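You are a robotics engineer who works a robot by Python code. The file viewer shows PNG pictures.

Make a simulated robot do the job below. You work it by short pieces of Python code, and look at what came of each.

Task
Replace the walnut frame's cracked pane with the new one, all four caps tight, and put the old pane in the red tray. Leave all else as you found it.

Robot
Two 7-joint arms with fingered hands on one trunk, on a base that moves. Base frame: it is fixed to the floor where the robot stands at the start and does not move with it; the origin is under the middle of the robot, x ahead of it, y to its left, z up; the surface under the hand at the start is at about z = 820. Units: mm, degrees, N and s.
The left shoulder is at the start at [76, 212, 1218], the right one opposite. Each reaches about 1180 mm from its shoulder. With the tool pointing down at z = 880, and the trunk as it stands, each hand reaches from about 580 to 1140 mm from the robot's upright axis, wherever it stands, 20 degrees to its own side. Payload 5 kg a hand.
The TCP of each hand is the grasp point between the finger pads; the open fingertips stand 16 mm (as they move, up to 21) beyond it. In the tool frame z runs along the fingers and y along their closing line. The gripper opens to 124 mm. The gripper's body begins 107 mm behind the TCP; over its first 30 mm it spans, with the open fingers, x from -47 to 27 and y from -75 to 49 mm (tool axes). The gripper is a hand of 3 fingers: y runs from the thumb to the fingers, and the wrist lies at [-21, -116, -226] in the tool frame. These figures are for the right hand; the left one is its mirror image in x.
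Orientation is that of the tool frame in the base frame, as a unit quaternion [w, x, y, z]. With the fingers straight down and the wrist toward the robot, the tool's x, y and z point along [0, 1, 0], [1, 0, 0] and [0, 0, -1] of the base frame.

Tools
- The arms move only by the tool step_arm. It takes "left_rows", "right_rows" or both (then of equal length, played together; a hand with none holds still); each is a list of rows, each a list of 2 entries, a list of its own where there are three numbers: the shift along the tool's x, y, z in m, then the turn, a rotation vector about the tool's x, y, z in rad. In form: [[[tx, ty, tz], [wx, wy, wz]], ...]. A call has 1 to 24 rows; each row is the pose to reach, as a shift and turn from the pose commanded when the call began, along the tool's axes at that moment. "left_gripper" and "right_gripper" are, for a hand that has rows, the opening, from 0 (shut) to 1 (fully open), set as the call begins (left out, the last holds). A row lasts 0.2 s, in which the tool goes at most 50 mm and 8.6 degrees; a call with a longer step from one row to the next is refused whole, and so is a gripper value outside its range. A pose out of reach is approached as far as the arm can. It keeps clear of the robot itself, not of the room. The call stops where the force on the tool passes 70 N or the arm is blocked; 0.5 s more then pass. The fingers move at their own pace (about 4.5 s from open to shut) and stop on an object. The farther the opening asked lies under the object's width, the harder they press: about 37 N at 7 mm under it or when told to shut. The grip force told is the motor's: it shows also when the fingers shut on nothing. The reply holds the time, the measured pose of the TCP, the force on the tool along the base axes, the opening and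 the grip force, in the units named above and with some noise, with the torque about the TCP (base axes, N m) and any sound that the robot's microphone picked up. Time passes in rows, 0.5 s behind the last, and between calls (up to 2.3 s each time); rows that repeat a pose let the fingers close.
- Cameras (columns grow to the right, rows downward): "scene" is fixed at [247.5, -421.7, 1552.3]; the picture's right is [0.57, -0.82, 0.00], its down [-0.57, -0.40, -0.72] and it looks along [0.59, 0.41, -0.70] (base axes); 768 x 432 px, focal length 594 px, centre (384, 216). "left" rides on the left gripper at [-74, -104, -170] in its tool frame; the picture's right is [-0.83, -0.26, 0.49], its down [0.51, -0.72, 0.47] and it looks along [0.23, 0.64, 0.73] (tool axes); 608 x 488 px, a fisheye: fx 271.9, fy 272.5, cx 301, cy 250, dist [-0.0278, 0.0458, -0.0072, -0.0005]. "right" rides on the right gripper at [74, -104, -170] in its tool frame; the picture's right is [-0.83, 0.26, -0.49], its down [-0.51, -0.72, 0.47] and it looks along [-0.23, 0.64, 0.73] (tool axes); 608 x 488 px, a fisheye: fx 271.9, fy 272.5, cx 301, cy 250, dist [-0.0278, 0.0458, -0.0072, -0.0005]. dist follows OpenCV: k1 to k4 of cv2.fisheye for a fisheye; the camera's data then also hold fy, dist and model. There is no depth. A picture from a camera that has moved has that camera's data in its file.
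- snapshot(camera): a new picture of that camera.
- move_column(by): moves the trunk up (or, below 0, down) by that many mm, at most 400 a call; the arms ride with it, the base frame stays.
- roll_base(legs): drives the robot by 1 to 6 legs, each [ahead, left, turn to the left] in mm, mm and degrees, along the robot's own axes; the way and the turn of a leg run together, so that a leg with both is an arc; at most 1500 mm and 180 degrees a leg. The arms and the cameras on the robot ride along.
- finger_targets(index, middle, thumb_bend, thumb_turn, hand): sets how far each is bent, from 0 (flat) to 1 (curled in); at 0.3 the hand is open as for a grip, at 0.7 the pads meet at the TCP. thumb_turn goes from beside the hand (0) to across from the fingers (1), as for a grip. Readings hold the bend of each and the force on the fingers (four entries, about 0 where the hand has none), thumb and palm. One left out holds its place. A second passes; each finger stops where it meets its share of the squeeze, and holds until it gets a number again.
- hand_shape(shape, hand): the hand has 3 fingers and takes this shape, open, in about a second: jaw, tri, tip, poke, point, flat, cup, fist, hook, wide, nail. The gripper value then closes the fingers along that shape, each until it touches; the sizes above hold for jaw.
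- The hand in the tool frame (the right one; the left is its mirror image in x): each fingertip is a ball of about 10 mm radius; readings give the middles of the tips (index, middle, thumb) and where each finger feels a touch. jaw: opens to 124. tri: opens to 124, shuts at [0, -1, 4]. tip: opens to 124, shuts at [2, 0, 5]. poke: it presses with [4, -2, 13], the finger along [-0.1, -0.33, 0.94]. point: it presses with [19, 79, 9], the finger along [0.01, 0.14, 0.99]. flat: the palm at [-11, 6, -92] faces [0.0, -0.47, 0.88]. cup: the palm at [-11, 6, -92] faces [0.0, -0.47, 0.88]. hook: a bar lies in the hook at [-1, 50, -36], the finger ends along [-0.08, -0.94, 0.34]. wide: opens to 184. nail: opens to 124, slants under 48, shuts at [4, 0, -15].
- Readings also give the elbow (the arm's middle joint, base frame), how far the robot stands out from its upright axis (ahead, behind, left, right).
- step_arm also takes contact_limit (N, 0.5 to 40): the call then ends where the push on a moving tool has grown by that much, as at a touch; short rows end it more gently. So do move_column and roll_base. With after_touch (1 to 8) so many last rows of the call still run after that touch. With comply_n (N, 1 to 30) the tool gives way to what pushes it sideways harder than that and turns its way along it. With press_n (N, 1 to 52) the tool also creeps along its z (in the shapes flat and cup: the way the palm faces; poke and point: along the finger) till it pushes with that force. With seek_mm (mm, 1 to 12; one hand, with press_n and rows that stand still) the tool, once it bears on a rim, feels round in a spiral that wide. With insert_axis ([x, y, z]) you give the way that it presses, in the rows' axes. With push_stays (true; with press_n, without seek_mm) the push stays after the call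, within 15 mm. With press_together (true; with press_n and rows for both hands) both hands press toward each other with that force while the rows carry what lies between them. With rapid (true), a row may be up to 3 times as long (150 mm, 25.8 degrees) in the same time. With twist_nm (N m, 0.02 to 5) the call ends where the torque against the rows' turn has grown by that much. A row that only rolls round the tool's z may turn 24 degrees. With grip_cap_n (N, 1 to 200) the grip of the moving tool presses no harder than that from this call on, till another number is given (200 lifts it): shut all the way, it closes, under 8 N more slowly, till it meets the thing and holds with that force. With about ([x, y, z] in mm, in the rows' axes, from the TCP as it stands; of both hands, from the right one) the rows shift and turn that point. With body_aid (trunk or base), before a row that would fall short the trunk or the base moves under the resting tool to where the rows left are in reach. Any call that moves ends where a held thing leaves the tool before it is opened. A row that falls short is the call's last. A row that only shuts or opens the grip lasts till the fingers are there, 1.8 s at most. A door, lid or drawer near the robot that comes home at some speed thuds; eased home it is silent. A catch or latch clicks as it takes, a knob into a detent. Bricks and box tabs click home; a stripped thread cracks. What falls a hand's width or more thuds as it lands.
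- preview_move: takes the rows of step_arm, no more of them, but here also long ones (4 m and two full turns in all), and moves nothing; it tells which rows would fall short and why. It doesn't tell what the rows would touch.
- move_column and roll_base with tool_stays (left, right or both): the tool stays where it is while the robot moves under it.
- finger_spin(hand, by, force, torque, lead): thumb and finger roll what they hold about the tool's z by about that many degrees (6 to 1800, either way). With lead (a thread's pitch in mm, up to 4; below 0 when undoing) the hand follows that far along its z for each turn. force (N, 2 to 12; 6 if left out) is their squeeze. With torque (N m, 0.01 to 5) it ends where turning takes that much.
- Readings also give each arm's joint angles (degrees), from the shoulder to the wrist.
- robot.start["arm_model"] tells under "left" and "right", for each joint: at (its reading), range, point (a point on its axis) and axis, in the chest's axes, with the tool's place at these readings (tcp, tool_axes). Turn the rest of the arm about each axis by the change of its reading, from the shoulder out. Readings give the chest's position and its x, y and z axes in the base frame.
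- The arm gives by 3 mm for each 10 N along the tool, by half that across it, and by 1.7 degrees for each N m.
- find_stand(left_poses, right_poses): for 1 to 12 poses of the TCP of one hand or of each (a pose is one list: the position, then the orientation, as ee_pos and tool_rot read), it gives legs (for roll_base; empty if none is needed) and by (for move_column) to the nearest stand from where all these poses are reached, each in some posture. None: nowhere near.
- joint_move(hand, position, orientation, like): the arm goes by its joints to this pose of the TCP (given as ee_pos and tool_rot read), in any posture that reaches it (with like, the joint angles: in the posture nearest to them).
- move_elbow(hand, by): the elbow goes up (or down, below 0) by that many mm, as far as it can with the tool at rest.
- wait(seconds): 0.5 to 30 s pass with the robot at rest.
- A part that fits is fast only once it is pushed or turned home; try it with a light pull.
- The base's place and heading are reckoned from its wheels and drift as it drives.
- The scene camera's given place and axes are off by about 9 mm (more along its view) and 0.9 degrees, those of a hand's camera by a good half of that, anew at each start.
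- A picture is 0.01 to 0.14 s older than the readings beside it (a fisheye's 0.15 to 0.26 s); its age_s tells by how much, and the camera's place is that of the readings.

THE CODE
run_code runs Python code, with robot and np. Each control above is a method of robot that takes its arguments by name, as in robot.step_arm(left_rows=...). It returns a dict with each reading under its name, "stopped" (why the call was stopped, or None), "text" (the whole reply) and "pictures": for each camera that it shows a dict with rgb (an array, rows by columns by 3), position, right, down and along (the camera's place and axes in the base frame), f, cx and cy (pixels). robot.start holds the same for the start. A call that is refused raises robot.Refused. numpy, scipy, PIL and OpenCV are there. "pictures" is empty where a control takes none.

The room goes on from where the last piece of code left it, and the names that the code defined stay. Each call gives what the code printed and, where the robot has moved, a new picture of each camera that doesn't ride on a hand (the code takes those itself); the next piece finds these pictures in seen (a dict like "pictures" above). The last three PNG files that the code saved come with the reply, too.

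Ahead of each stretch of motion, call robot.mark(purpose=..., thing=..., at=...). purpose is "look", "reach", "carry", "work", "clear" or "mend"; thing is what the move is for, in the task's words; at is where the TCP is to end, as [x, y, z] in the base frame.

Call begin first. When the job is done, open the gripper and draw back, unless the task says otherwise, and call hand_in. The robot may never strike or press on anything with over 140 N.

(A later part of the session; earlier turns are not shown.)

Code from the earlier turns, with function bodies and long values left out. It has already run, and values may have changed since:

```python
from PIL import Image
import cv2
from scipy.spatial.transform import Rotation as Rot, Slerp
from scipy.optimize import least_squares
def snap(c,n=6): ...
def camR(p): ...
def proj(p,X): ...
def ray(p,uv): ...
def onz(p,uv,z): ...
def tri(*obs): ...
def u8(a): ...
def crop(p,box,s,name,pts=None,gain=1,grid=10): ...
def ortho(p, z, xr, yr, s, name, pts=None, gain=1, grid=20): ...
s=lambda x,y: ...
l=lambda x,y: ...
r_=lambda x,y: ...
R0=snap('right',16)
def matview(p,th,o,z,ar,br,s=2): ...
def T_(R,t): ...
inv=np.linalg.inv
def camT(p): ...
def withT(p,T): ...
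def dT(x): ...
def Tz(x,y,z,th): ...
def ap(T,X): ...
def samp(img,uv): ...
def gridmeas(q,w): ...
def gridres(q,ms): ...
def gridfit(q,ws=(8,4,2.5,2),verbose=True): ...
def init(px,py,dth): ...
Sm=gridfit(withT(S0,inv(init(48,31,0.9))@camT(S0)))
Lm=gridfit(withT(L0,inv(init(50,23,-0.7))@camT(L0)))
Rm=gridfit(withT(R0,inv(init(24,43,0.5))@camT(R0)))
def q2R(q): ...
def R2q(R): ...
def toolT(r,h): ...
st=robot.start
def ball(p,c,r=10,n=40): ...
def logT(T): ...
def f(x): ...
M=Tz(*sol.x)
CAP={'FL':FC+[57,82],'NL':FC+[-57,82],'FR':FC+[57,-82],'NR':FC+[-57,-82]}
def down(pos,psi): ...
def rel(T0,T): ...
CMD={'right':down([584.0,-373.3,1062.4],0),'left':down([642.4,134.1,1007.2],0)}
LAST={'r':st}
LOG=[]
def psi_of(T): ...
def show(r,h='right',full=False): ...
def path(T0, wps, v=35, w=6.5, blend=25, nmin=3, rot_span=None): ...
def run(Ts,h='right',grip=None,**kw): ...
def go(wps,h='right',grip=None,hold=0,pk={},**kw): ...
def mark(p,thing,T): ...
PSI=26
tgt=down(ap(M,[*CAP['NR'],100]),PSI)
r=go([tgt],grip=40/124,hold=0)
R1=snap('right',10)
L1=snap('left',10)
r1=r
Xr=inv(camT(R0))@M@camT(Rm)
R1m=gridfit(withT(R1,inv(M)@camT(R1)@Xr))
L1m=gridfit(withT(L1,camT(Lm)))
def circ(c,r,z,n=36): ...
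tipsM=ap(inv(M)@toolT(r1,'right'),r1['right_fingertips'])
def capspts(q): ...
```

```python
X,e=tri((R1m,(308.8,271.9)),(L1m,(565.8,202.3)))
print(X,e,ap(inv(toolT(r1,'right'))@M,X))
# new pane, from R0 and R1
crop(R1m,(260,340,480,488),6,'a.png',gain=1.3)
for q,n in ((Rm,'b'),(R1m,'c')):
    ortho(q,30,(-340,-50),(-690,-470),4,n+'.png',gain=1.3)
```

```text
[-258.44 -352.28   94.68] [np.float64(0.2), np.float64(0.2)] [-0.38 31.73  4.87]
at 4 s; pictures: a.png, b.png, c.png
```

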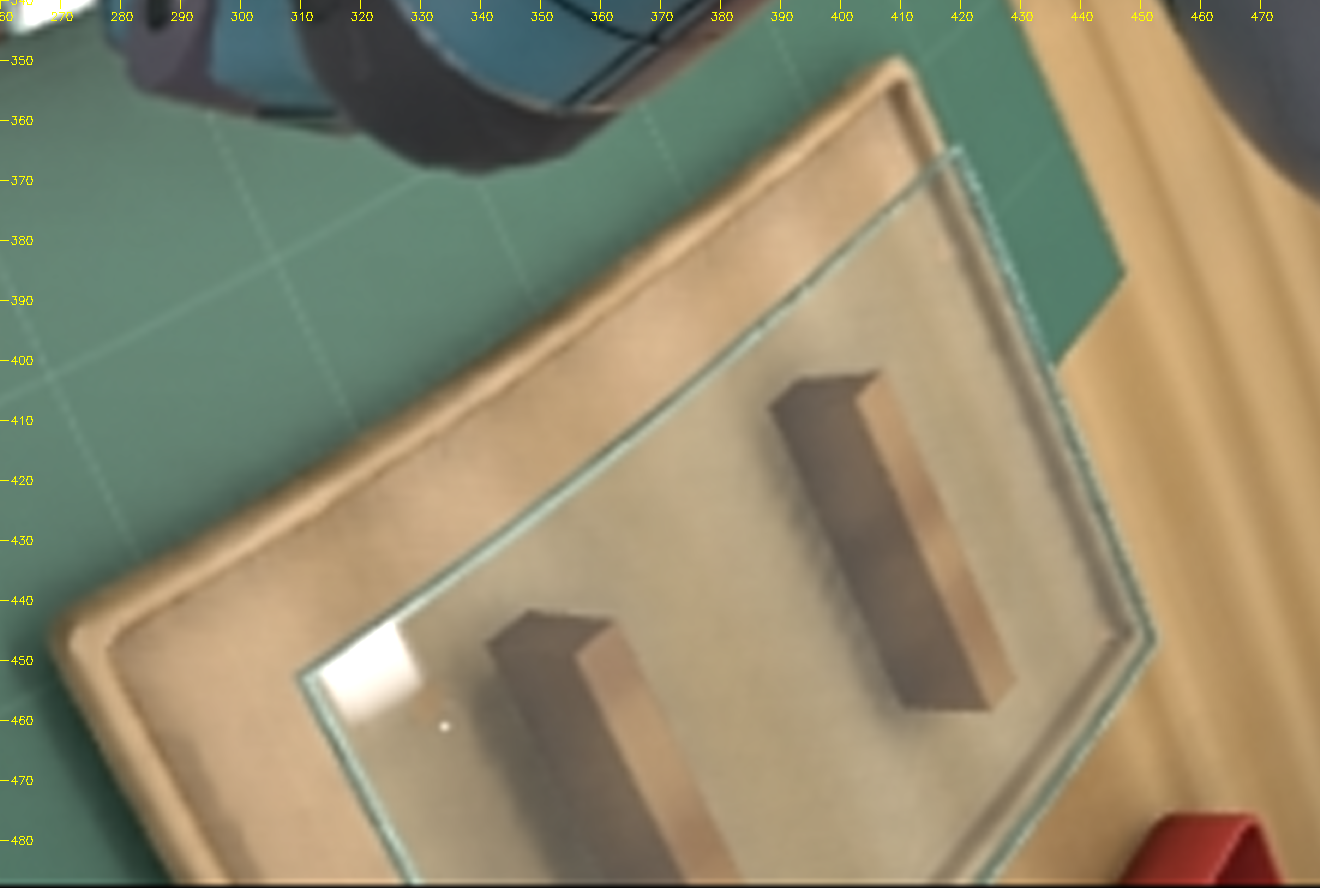

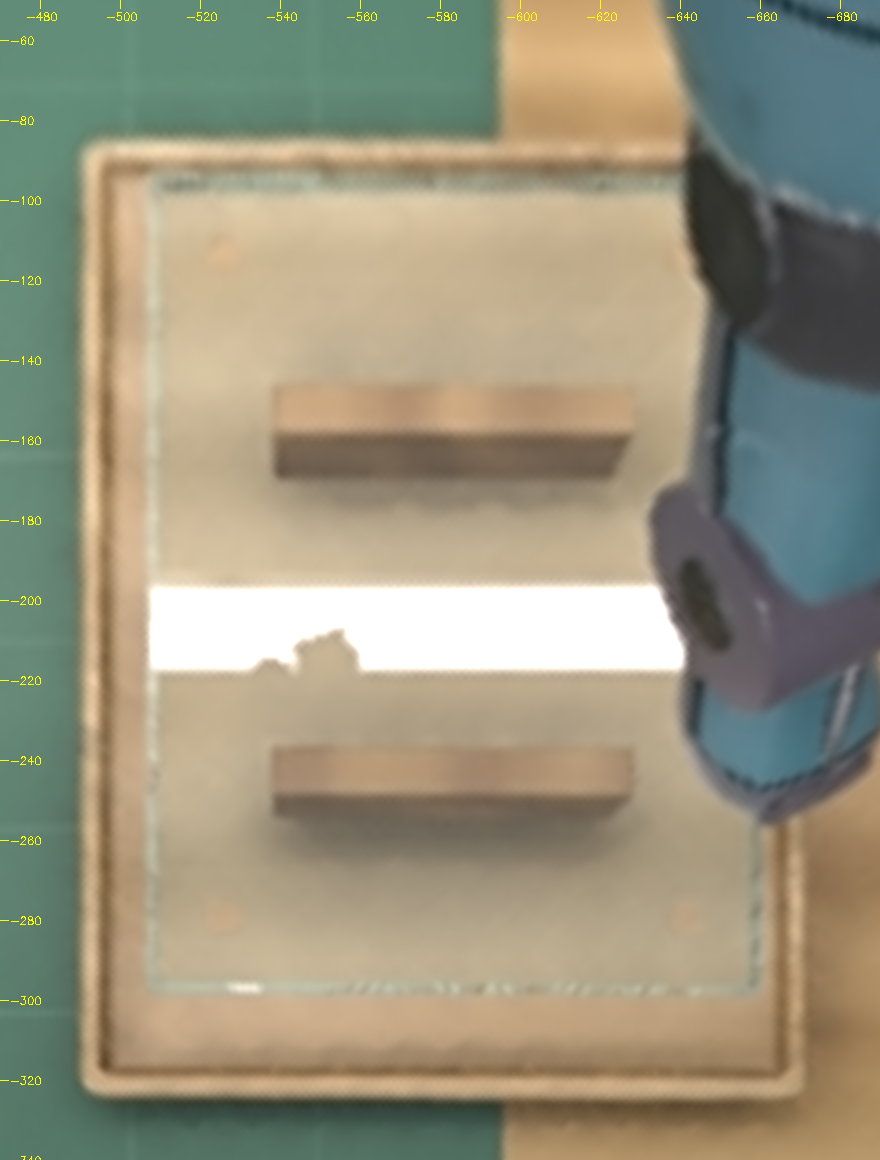

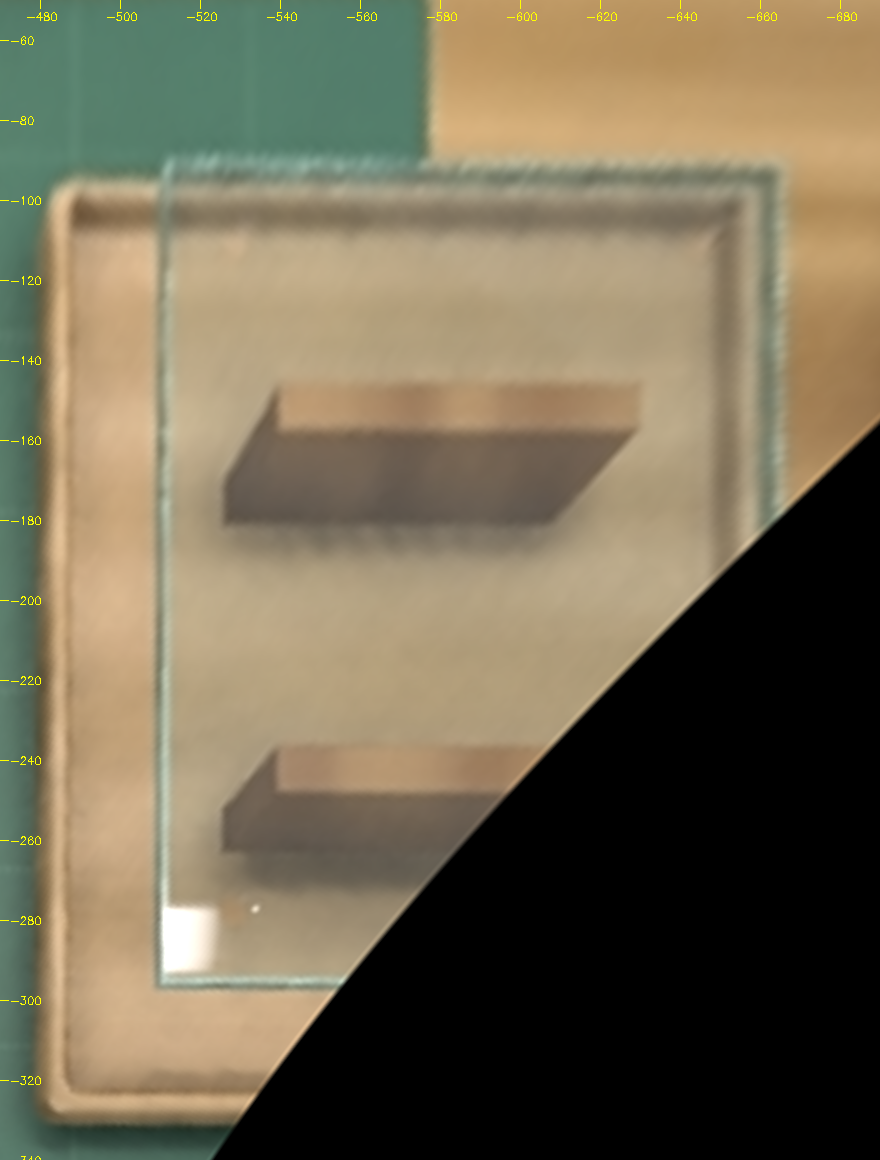

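```python
def shift(T,d): T=T.copy(); T[:3,3]+=np.asarray(d,float); return T
def atz(T,z): T=T.copy(); T[2,3]=z; return T
T=CMD['right']@dT([0,-0.6,0,0,0,0])
zs=[917,912,907,902,897,892,888,885,883]+list(np.arange(882,873,-1.0))
r=run([atz(T,z) for z in zs],grip=36/124,contact_limit=2.0)
print(r['text'].split('left_ee_pos')[0]); 
R2=snap('right',8);L2=snap('left',8); r2=r
R2m=gridfit(withT(R2,inv(M)@camT(R2)@Xr),ws=(4,2.5,2))
print(logT(inv(camT(R2))@M@camT(R2m)),logT(inv(toolT(r,'right'))@M@camT(R2m)))
a=crop(R2m,(250,245,340,365),8,None,capspts(R2m),gain=1.6)
b=crop(withT(L2,camT(Lm)),(518,160,608,280),8,None,capspts(Lm),gain=1.8)
Image.fromarray(np.hstack([a,b])).save('a.png')
```

```text
t 6.9 stop: stopped in row 14 (right hand): the force on the tool changed by as much as was asked; the commanded pose now lies on the row's line, as far along as the tool got | pos [596.3, -170.6, 880.3] psi 25.83 tilt [0.16 0.04] F [0.1, -0.5, -0.1] M [0.01, 0.0, 0.03] w 37.3 g 0.0
   tips [[1.4, 28.0, 4.9], [-13.6, -3.8, -55.3], [-0.8, -29.1, 2.8]] ff [0.3, 0.0, 0.0, 0.0, 0.0, 0.0] bend [0.58, 0.93, 0.58, 1.0]
    {'right_touch': [[5.0, 30.2, 17.2], None, None], "right joints allow a turn about the tool's z of": [110.0, -40.0], 'stopped in row 14 (right hand)': "the force on the tool changed by as much as was asked; the commanded pose now lies on the row's line, as far along as the tool got"}
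t: 6.9

grid n 107 sig 0.136 sd [0.13 0.13 0.07 0.02 0.02 0.01]
[ 2.51  2.35  4.48 -0.54  0.23  0.28] [  69.52 -101.77 -167.78  -32.21   48.54  144.62]
at 7 s; pictures: scene, a.png
```

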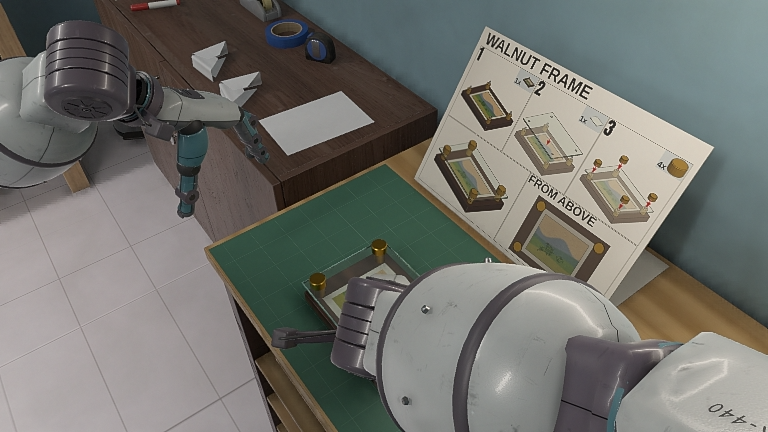

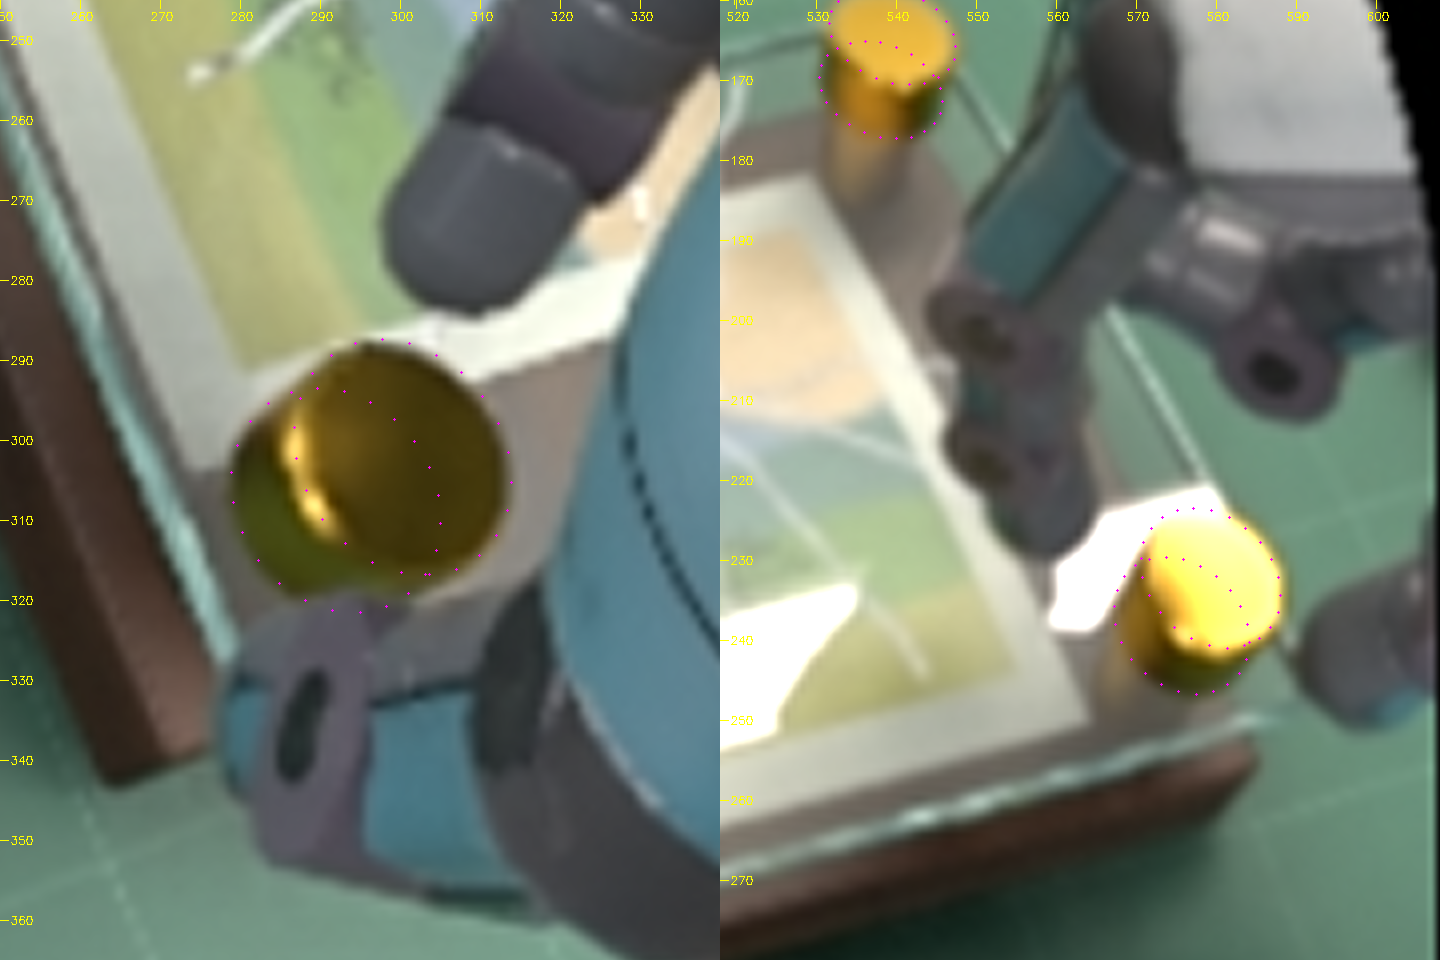

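```python
CMD['right']=atz(T,880.2)
TG=atz(T,881.2)
r=run([TG]*3,grip=0,grip_cap_n=8)
print(r['text'].split('left_ee_pos')[0]); 
def look(n=8,name='a.png',box=(250,245,340,365),lbox=None,s=6,extra=None):
    r=LAST['r']; Rr=snap('right',n); Ll=withT(snap('left',n),camT(Lm))
    q=gridfit(withT(Rr,inv(M)@toolT(r,'right')@HE),ws=(4,2.5,2))
    q['r']=r; OBS.append(q); print('HE',logT(inv(toolT(r,'right'))@M@camT(q)))
    if lbox is None:
        u=proj(Lm,ap(inv(M),r['right_ee_pos'])); x0=int(min(u[0]-45,518)); y0=int(u[1]-60); lbox=(x0,y0,x0+90,y0+box[3]-box[1])
    pa=capspts(q); pb=capspts(Lm)
    if extra is not None: pa=np.vstack([pa,proj(q,extra)]); pb=np.vstack([pb,proj(Lm,extra)])
    a=crop(q,box,s,None,pa,gain=1.5); b=crop(Ll,lbox,s,None,pb,gain=1.6)
    Image.fromarray(np.hstack([a,b])).save(name); return q,Ll
Rm['r']=LOG[0];R1m['r']=r1;R2m['r']=r2; OBS=[Rm,R1m,R2m]
HE=inv(toolT(r2,'right'))@M@camT(R2m)
q,Ll=look(s=8)
```

```text
t 8.0 stop: None | pos [597.4, -170.3, 880.6] psi 25.83 tilt [0.16 0.04] F [0.7, 0.7, 0.0] M [0.01, -0.01, 0.0] w 25.4 g 0.7
   tips [[2.0, 19.6, 4.8], [-13.6, -3.8, -55.3], [-0.4, -26.8, 3.0]] ff [0.5, 0.1, 0.0, 0.0, 0.1, 0.0] bend [0.63, 0.93, 0.59, 1.0]
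    {'left_mean force': [0.1, -0.17, -0.01], 'right_mean force': [-0.33, -0.1, 0.03], 'right_touch': [[0.6, 9.9, 5.3], None, None], "right joints allow a turn about the tool's z of": [110.0, -40.0]}
t: 8.0

grid n 107 sig 0.134 sd [0.13 0.13 0.07 0.02 0.02 0.01]
HE [  69.88 -101.55 -168.55  -32.2    48.5   144.59]
at 8 s; pictures: scene, a.png
```

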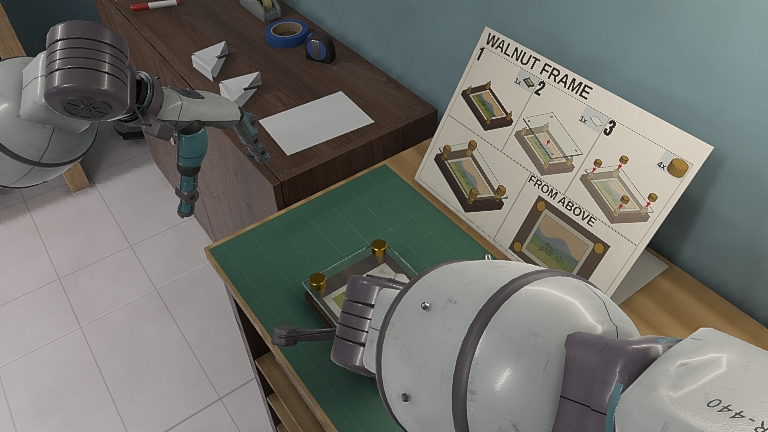

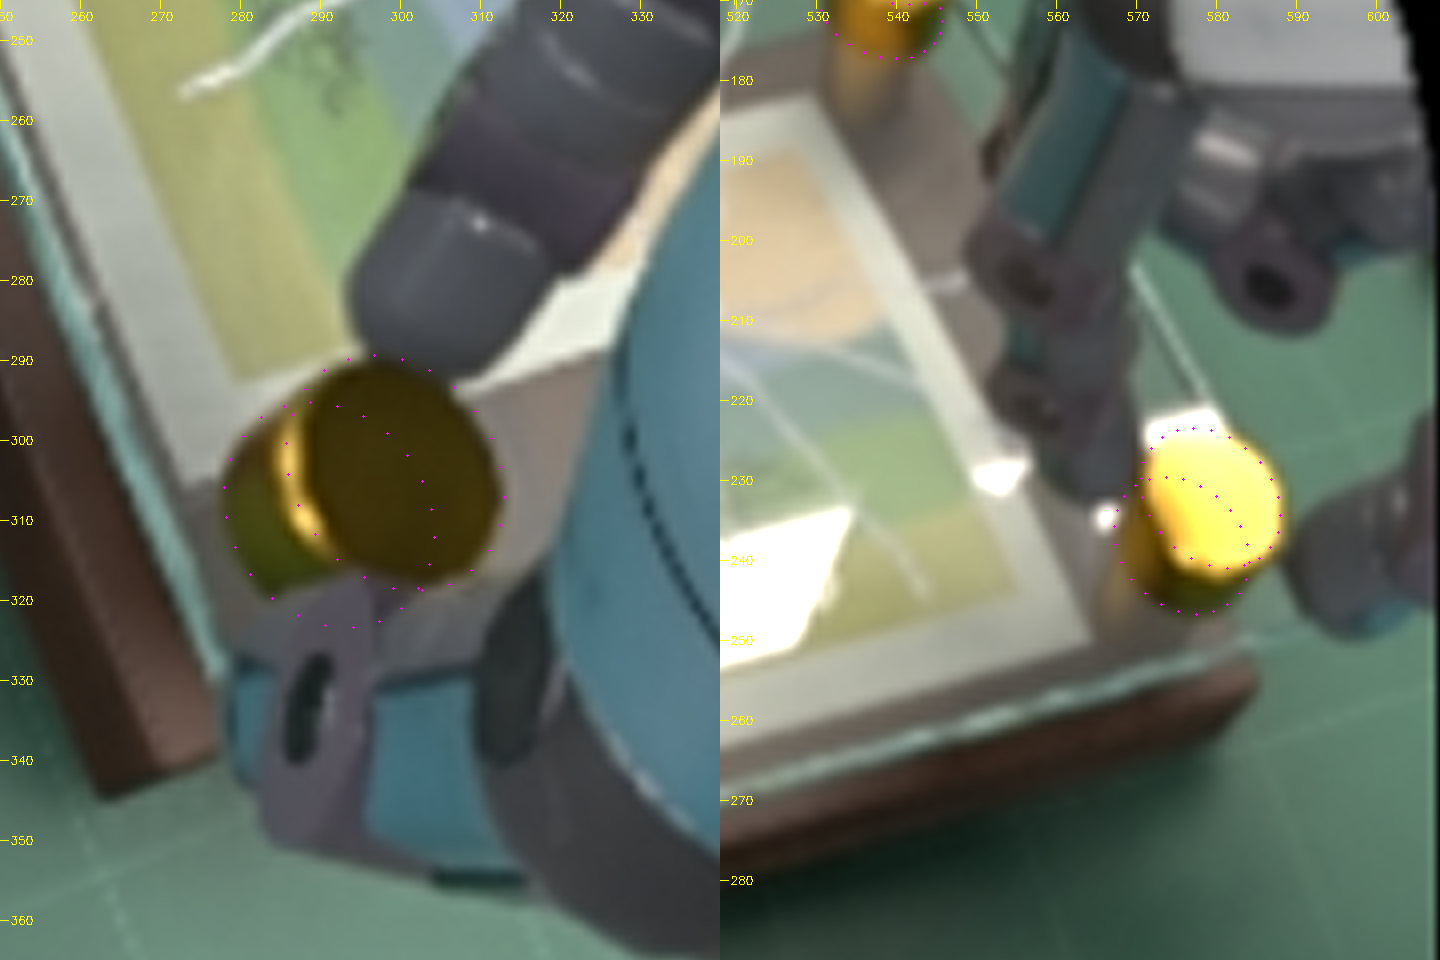

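```python
def head(r):
    t=r['text']; keys=set(st.keys())
    print('\n'.join(l for l in t.split('\n') if l.split(':')[0] not in keys))
mark('work','near right cap',TG)
r=robot.finger_spin(hand='right',by=-120,force=8,lead=-1.0); show(r); head(r)
q,Ll=look(box=(190,150,340,365),s=4,lbox=(410,120,608,335))
```

```text
t 28.9 stop: None | pos [595.0, -170.2, 882.7] psi 25.83 tilt [ 0.33 -0.34] F [-0.1, -0.1, -0.5] M [-0.02, 0.02, 0.01] w 33.3 g 0.1
   tips [[0.5, 26.6, 6.0], [-13.3, -4.7, -58.4], [0.1, -27.7, 4.3]] ff [0.1, 0.0, 0.0, 0.0, 0.0, 0.1] bend [0.59, 0.94, 0.59, 1.0]
    {'left_mean force': [0.0, -0.07, 0.2], 'right_mean force': [-0.02, -0.09, -0.63], 'fingers rolled': -120.0, 'strokes': 2}
left_mean force: [0.0, -0.07, 0.2]
right_mean force: [-0.02, -0.09, -0.63]
fingers rolled: -120.0
strokes: 2
grid n 107 sig 0.108 sd [0.1  0.11 0.06 0.02 0.02 0.01]
HE [  69.98 -101.76 -166.63  -32.24   48.68  144.43]
at 29 s; pictures: scene, a.png
```

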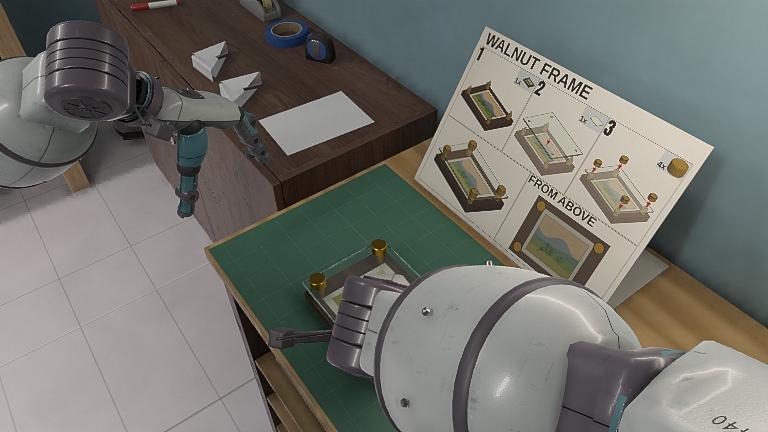

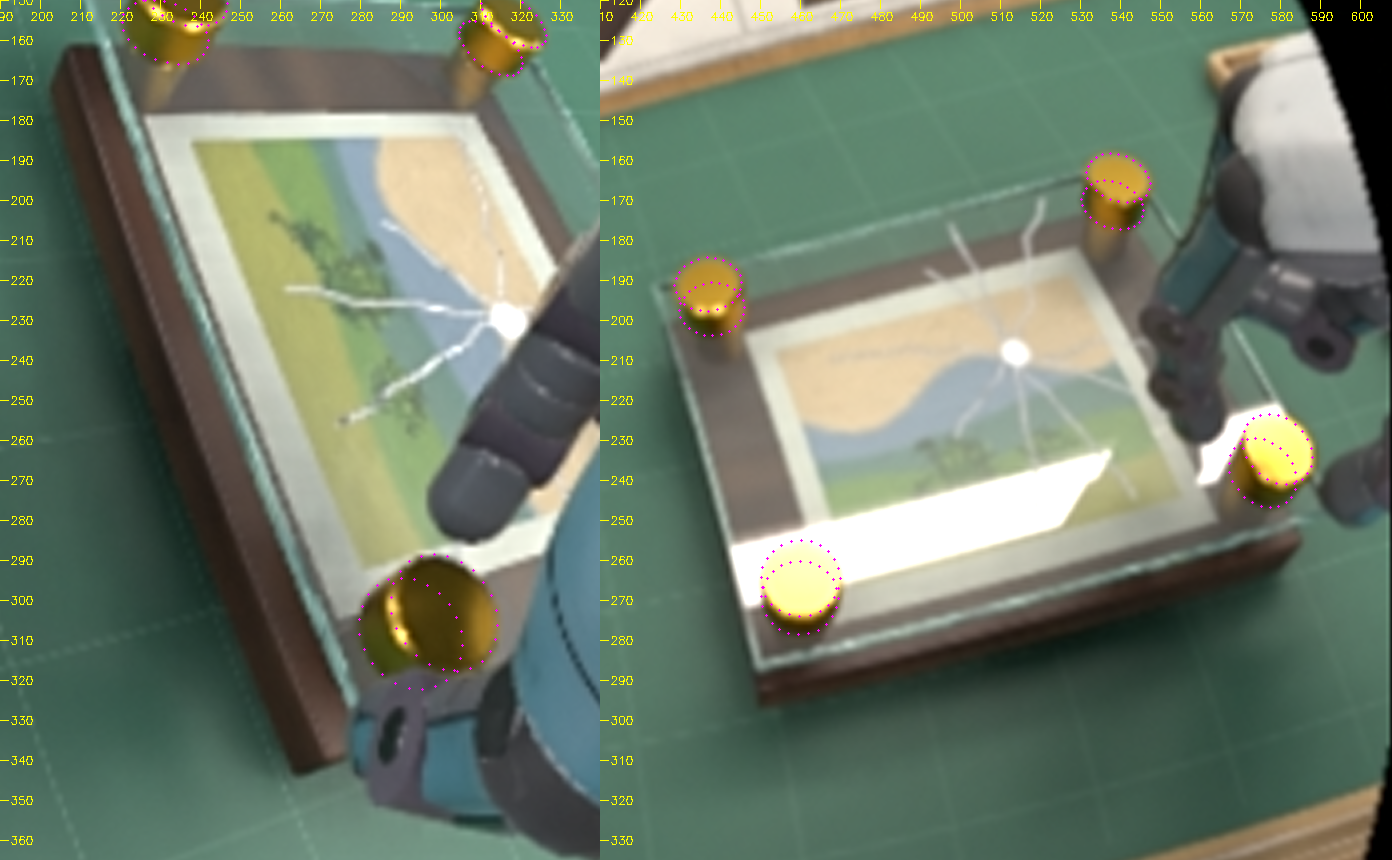

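```python
r=robot.finger_spin(hand='right',by=-720,force=8,lead=-1.0); show(r); head(r)
q,Ll=look(s=8)
print(logT(camT(q)@inv(HE))[:3], logT(camT(R2m)@inv(HE))[:3])
```

```text
t 90.6 stop: None | pos [591.8, -170.2, 884.7] psi 46.31 tilt [ 0.47 -0.06] F [-0.7, 0.6, -0.1] M [-0.05, -0.01, -0.01] w 30.0 g 0.1
   tips [[0.8, 24.7, 5.1], [-12.0, -5.0, -56.1], [0.1, -26.3, 4.3]] ff [0.0, 0.0, 0.1, 0.1, 0.0, 0.0] bend [0.59, 0.93, 0.6, 1.0]
    {'left_mean force': [0.13, 0.23, 0.12], 'right_mean force': [0.06, -0.37, 4.77], 'fingers rolled': -380.0, 'strokes': 6}
left_mean force: [0.13, 0.23, 0.12]
right_mean force: [0.06, -0.37, 4.77]
fingers rolled: -380.0
strokes: 6
grid n 109 sig 0.177 sd [0.22 0.19 0.1  0.03 0.04 0.02]
HE [  68.31 -100.57 -167.61  -32.29   48.54  144.57]
[-282.89 -376.07   63.37] [-280.29 -375.53   59.02]
at 91 s; pictures: scene, a.png
```

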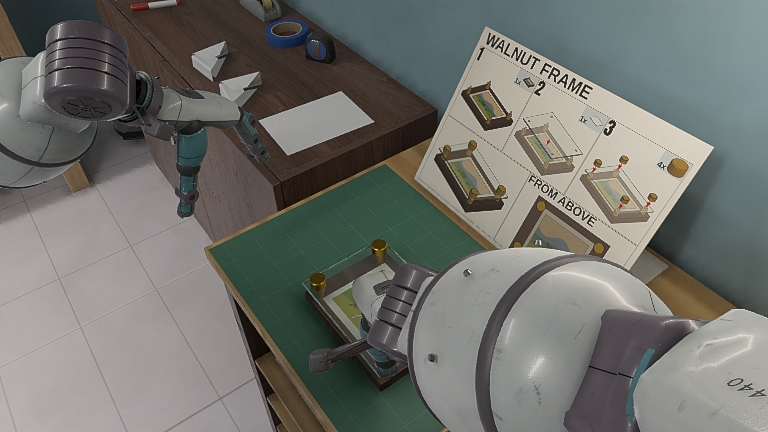

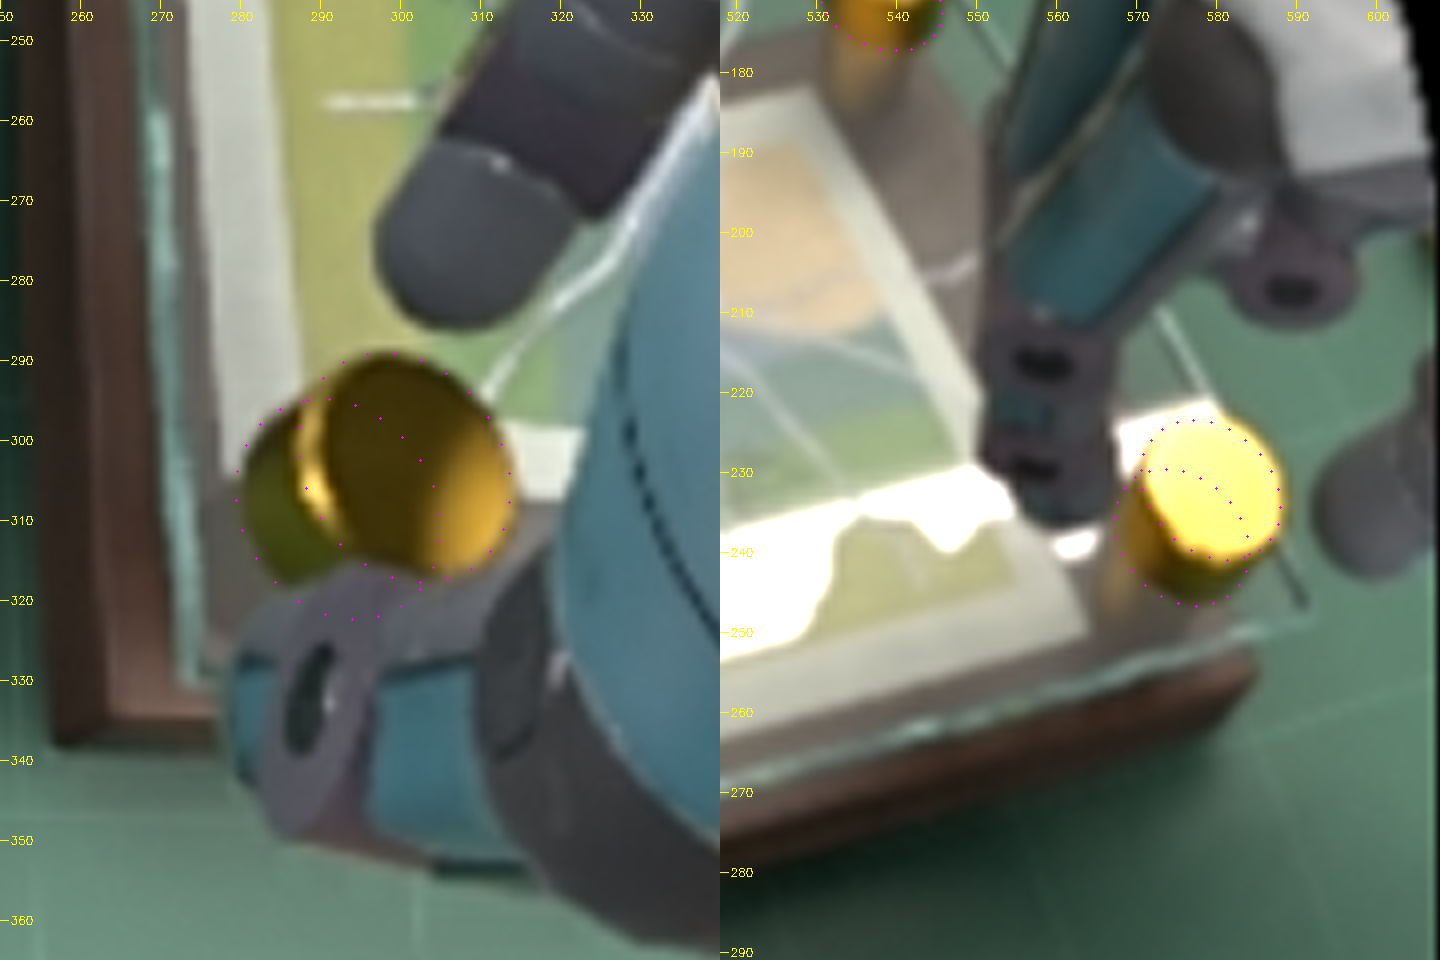

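```python
print(r['text'])
def cyl_outline(q,c,rad=12,h=14,fil=1.2,n=60,axis=None):
    # c: centre of the top; returns outline points (support points) and normals in the picture
    t=np.linspace(0,2*np.pi,90,endpoint=False); ring=np.c_[np.cos(t),np.sin(t),0*t]
    pts=np.vstack([ring*rr+[0,0,z] for rr,z in ((rad-fil,0),(rad-0.3*fil,-0.3*fil),(rad,-fil),(rad,-h))])
    if axis is not None: pts=pts@Rot.from_rotvec(np.radians([axis[0],axis[1],0])).as_matrix().T
    uv=proj(q,pts+c); return uv
def hull_pts(uv,step=1.5):
    H=cv2.convexHull(uv.astype(np.float32))[:,0].astype(float); H=np.vstack([H,H[:1]])
    s=np.r_[0,np.cumsum(np.linalg.norm(np.diff(H,axis=0),axis=1))]; ss=np.arange(0,s[-1],step)
    f=lambda x:np.c_[np.interp(x%s[-1],s,H[:,0]),np.interp(x%s[-1],s,H[:,1])]
    P_=f(ss); t=f(ss+0.7)-f(ss-0.7); t/=np.linalg.norm(t,axis=1)[:,None]; n=np.c_[t[:,1],-t[:,0]]
    if np.mean(np.sum((P_-P_.mean(0))*n,1))<0: n=-n
    return P_,n
def brass(rgb): return (rgb[...,2]<0.55*rgb[...,0]+3)&(rgb[...,2]<0.62*rgb[...,1]+3)
def capedges(q,c,w=2.5,**kw):
    P_,n=hull_pts(cyl_outline(q,c,**kw)); d=np.arange(-w-2,w+2.01,0.25); out=[]
    for p0,nn in zip(P_,n):
        uv=p0+d[:,None]*nn; pr=np.stack([samp(q['rgb'][...,k].astype(float),uv) for k in range(3)],-1)
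        b=brass(pr); 
        if not b[0] or b[-1]: continue
        i=np.argmin(b); i0=max(i-7,0); i1=min(i+9,len(d)-1); ci,co=pr[i0],pr[i1]
        if np.linalg.norm(co-ci)<15: continue
        a=(pr[i0:i1+1]-ci)@(co-ci)/np.sum((co-ci)**2); j=np.argmax(a>0.5)
        out.append(p0+nn*(d[i0+j-1]+0.25*(0.5-a[j-1])/(a[j]-a[j-1])))
    return np.array(out).reshape(-1,2)
def capfit(qs,c0,free=(1,1,1),verbose=True,**kw):
    c=np.array(c0,float); free=np.array(free)
    for w in (4,2,1.5):
        E=[capedges(q,c,w,**kw) for q in qs]
        def f(x):
            o=[]
            for q,e in zip(qs,E):
                H=cv2.convexHull((cyl_outline(q,c+x*free,**kw)-e.mean(0) if len(e) else cyl_outline(q,c)).astype(np.float32))
                o+=[cv2.pointPolygonTest(H,tuple(map(float,p-e.mean(0))),True) for p in e]
            return np.r_[o,x*0.02]
        sol=least_squares(f,np.zeros(3)+1e-3,loss='cauchy',f_scale=0.3,jac=lambda x:np.stack([(f(x+0.05*np.eye(3)[k])-f(x-0.05*np.eye(3)[k]))/0.1 for k in range(3)],1))
        c=c+sol.x*free
    if verbose: print('cap',c,[len(e) for e in E],round(np.median(abs(sol.fun)),2))
    return c
CAP3={k:capfit([Sm,Lm,Rm,R1m] if k!='FR' else [Sm,Lm,Rm],[*v,57]) for k,v in CAP.items()}
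capfit([R2m,withT(L2,camT(Lm))],CAP3['NR']);capfit([q,Ll],CAP3['NR'])
for o in OBS[1:]: capfit([o],CAP3['NR'],free=(0,0,1))
```

```text
t: 90.6
left_ee_pos: [642.4, 134.2, 1007.7]
left_tool_rot: [-0.001, 0.707, 0.707, 0.001]
left_contact_force: [-0.3, 0.6, 0.3]
left_mean force: [0.13, 0.23, 0.12]
left_torque: [-0.01, 0.01, 0.01]
left_gripper_width: 123.6
left_grasp_force: 0.1
left_shape: jaw
left_bend: [0.3, 0.3, 0.3, 0.97]
left_finger forces: [0.1, 0.0, 0.0, 0.1, 0.0, 0.0]
left_fingertips: [[-9.5, 71.8, 3.0], [16.2, 70.6, 5.8], [-0.2, -71.8, 2.1]]
left_joint angles: [78.0, 39.3, -39.6, 130.2, 40.0, -108.1, 55.7]
left_elbow: [386.4, 495.2, 987.4]
right_ee_pos: [591.8, -170.2, 884.7]
right_tool_rot: [0.004, 0.372, 0.928, 0.001]
right_contact_force: [-0.7, 0.6, -0.1]
right_mean force: [0.06, -0.37, 4.77]
right_torque: [-0.05, -0.01, -0.01]
right_gripper_width: 30.0
right_grasp_force: 0.1
right_shape: tip
right_bend: [0.59, 0.93, 0.6, 1.0]
right_finger forces: [0.0, 0.0, 0.1, 0.1, 0.0, 0.0]
right_fingertips: [[0.8, 24.7, 5.1], [-12.0, -5.0, -56.1], [0.1, -26.3, 4.3]]
right_joint angles: [-23.0, 131.7, 26.0, 128.3, 49.6, -18.1, 55.1]
right_elbow: [355.6, -559.2, 1397.6]
trunk travel left (down, up): [-413.0, 150.0]
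robot x, y, heading: [-0.9, -0.0, -0.3]
stands out: [738.0, 266.0, 590.0, 654.0]
chest position: [58.7, 0.2, 1228.9]
chest axes: [[0.8765, 0.0, -0.4815], [0.0, 1.0, -0.0001], [0.4815, 0.0001, 0.8765]]
fingers rolled: -380.0
strokes: 6
cap [-166.62 -210.92   57.27] [34, 40, 31, 39] 0.15
cap [-280.41 -210.66   56.8 ] [37, 46, 35, 50] 0.2
cap [-166.46 -374.8    57.46] [40, 37, 36] 0.12
cap [-280.47 -374.95   57.45] [43, 45, 40, 61] 0.23
cap [-280.41 -375.07   57.14] [67, 45] 0.16
cap [-280.29 -375.13   58.55] [59, 45] 0.19
cap [-280.47 -374.95   57.28] [61] 0.24
cap [-280.47 -374.95   57.26] [68] 0.16
cap [-280.47 -374.95   57.18] [59] 0.16
cap [-280.47 -374.95   57.6 ] [61] 0.25
cap [-280.47 -374.95   58.64] [59] 0.25
at 91 s; pictures: none, as the robot has not moved
```

```python
def truetool(q): return M@camT(q)@inv(HE)
def intool(q,X): return ap(inv(camT(q)@inv(HE)),X)
for o in OBS[2:]: print(intool(o,CAP3['NR']))
def correct(q,Tgoal):
    # goal for the true tool -> goal in terms of the commanded pose
    return CMD['right']@inv(truetool(q))@Tgoal
def capT(c,z,psi=PSI,off=(0,0.5)): return down(ap(M,[c[0],c[1],z]),psi)@dT([-off[0],-off[1],0,0,0,0])
CMD['right']=toolT(r,'right')
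Tg=correct(q,capT(CAP3['NR'],60.2))
mark('work','near right cap',Tg)
r=go([Tg],pk=dict(nmin=4,w=9))
q,Ll=look(s=8); print(intool(q,CAP3['NR']),logT(inv(capT(CAP3['NR'],60.2))@truetool(q)))
```

```text
[0.54 0.28 1.56]
[ 0.37 -1.02  2.59]
[-0.88  0.75  3.1 ]
[-1.7   1.98  5.94]
t 91.8 stop: None | pos [595.7, -168.9, 883.1] psi 26.15 tilt [0.06 0.1 ] F [-0.3, -1.2, 0.0] M [0.0, 0.02, -0.04] w 29.9 g 0.1
   tips [[0.8, 24.7, 5.1], [-12.0, -5.0, -56.1], [0.1, -26.3, 4.3]] ff [0.0, 0.0, 0.0, 0.1, 0.0, 0.0] bend [0.59, 0.93, 0.6, 1.0]
    {"right joints allow a turn about the tool's z of": [110.0, -40.0]}
grid n 112 sig 0.108 sd [0.1  0.1  0.05 0.02 0.02 0.01]
HE [  67.24 -101.47 -167.1   -31.7    48.29  144.31]
[-0.21 -0.07  3.09] [ 0.2   0.58 -0.34  0.15  0.18 -0.64]
at 92 s; pictures: scene, a.png
```

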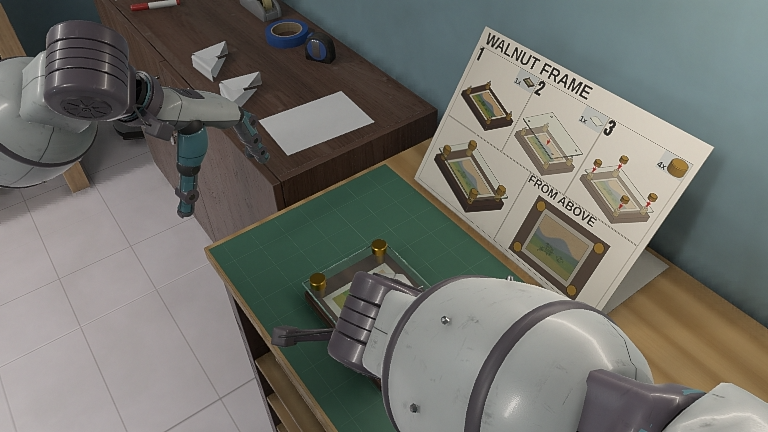

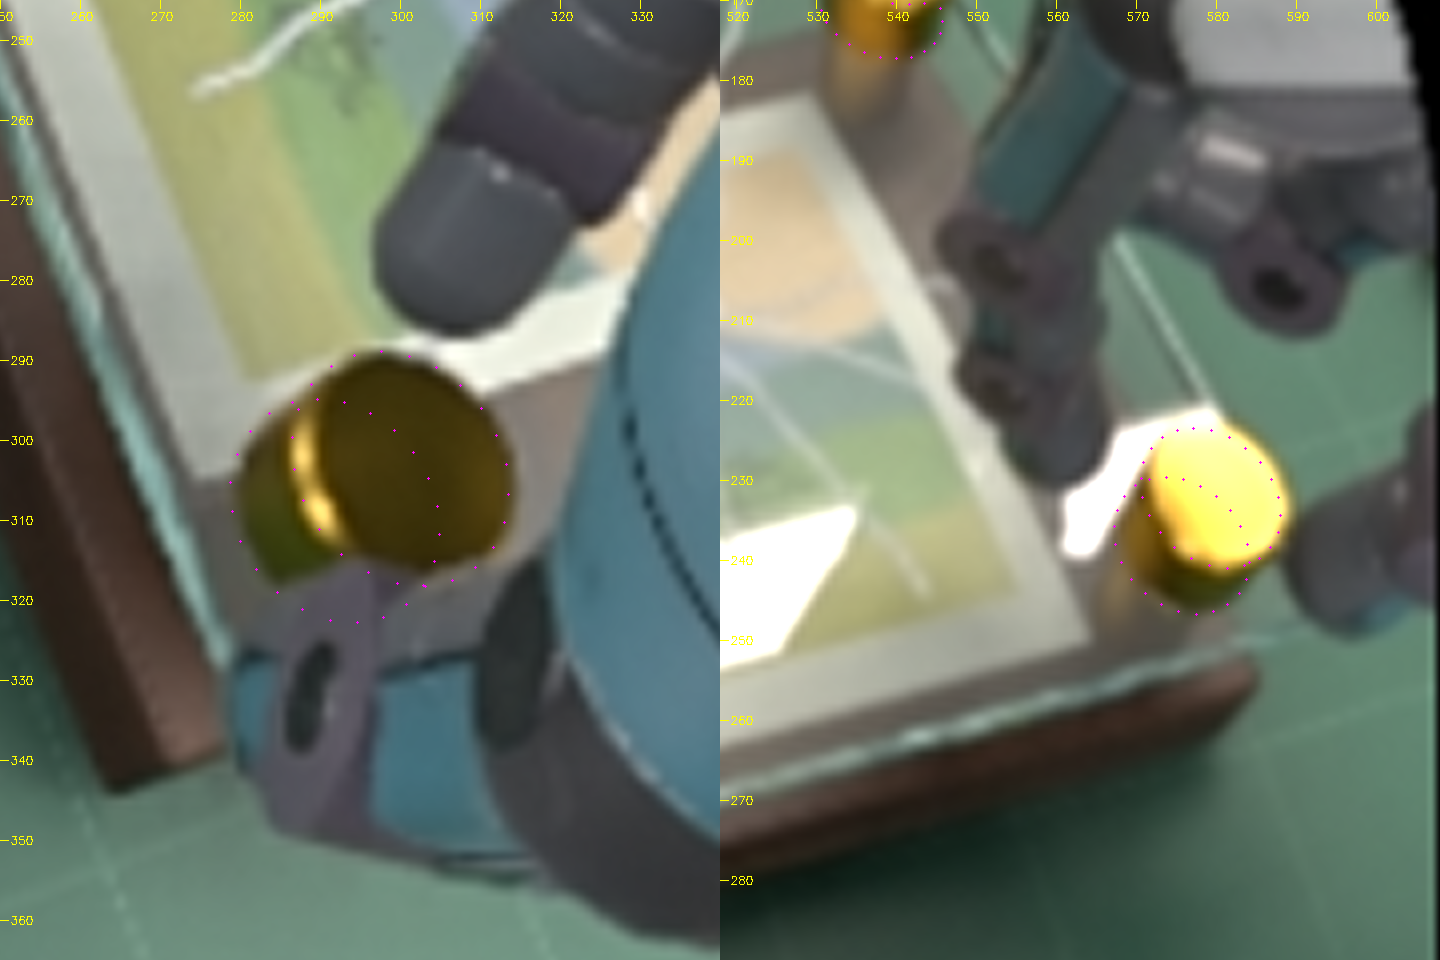

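```python
r=robot.finger_spin(hand='right',by=-1080,force=6,lead=-1.0); show(r); head(r)
q,Ll=look(s=6); c=capfit([q,Ll],CAP3['NR']+[0,0,3]); print('in tool',intool(q,c),'tool',logT(camT(q)@inv(HE))[:3])
```

```text
t 154.8 stop: None | pos [593.9, -171.1, 885.3] psi 45.95 tilt [ 0.76 -0.56] F [0.1, 0.2, -0.2] M [-0.02, 0.0, -0.01] w 31.5 g 0.1
   tips [[2.0, 25.2, 5.0], [-13.7, -5.5, -58.2], [0.2, -26.1, 3.3]] ff [0.0, 0.0, 0.0, 0.1, 0.0, 0.0] bend [0.6, 0.94, 0.6, 1.0]
    {'left_mean force': [-0.1, -0.05, -0.18], 'right_mean force': [-0.38, 0.16, -0.35], 'fingers rolled': -380.0, 'strokes': 6}
left_mean force: [-0.1, -0.05, -0.18]
right_mean force: [-0.38, 0.16, -0.35]
fingers rolled: -380.0
strokes: 6
grid n 109 sig 0.139 sd [0.17 0.15 0.08 0.02 0.03 0.01]
HE [  68.69 -102.36 -166.61  -32.2    48.53  144.64]
cap [-278.03 -376.95   59.91] [59, 45] 0.2
in tool [-3.12  2.32  2.97] tool [-281.88 -377.74   62.83]
at 155 s; pictures: scene, a.png
```

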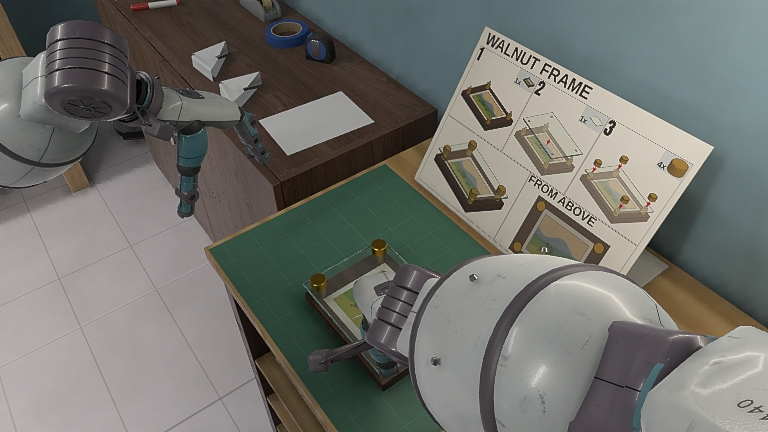

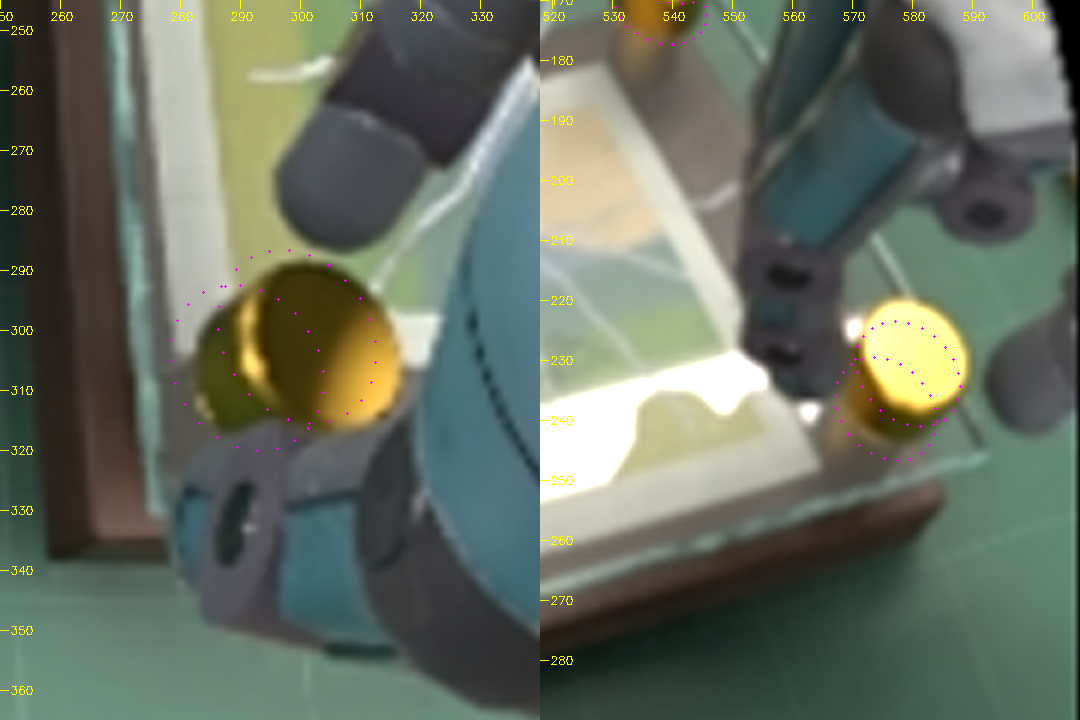

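```python
def picview(q,fp,z=22.2,s=2,half=(66,90)):
    a=half[0]-np.arange(2*half[0]*s+1)/s; b=half[1]-np.arange(2*half[1]*s+1)/s
    B,A=np.meshgrid(b,a); X=ap(Tz(fp[0],fp[1],z,fp[2]),np.stack([A,B,0*A],-1)); uv=proj(q,X).astype(np.float32)
    return cv2.remap(q['rgb'].astype(np.float32),uv[...,0],uv[...,1],cv2.INTER_CUBIC)
cs={k:capfit([q,Ll] if k!='FR' else [Ll],CAP3[k],free=(1,1,0)) for k in ('FL','NL','FR')}
CMD['right']=truetool(q)
Tg=capT(c,c[2]+1.8)
r=go([Tg],pk=dict(nmin=4,w=9))
q,Ll=look(s=6); print(intool(q,c),logT(inv(Tg)@truetool(q)))
e=intool(q,c)
if abs(e[0])<1.3 and abs(e[1]-0.5)<1.8 and 0.5<e[2]<3.2:
    r=robot.finger_spin(hand='right',by=-360,force=6,lead=-1.0); show(r); head(r)
    q,Ll=look(s=6); c=capfit([q,Ll],c+[0,0,1]); print('in tool',intool(q,c),'tool',logT(camT(q)@inv(HE))[:3])
```

```text
cap [-166.52 -210.92   57.27] [12, 40] 0.16
cap [-280.63 -212.71   56.8 ] [49, 46] 0.2
cap [-163.78 -374.85   57.46] [38] 0.09
t 156.0 stop: None | pos [598.1, -171.5, 883.0] psi 25.83 tilt [-0.35  0.09] F [-0.8, -0.3, 0.3] M [-0.03, -0.04, 0.0] w 31.2 g 0.1
   tips [[0.7, 24.7, 4.6], [-12.9, -4.4, -56.0], [0.2, -26.1, 3.3]] ff [0.0, 0.0, 0.1, 0.0, 0.0, 0.0] bend [0.59, 0.93, 0.6, 1.0]
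    {"right joints allow a turn about the tool's z of": [110.0, -30.0]}
grid n 120 sig 0.136 sd [0.12 0.13 0.07 0.02 0.02 0.01]
HE [  65.56 -105.47 -167.43  -30.88   48.67  142.41]
[-1.35  0.21  1.45] [ 1.34  0.24  0.34  0.3   0.2  -2.27]
at 156 s; pictures: scene, a.png
```

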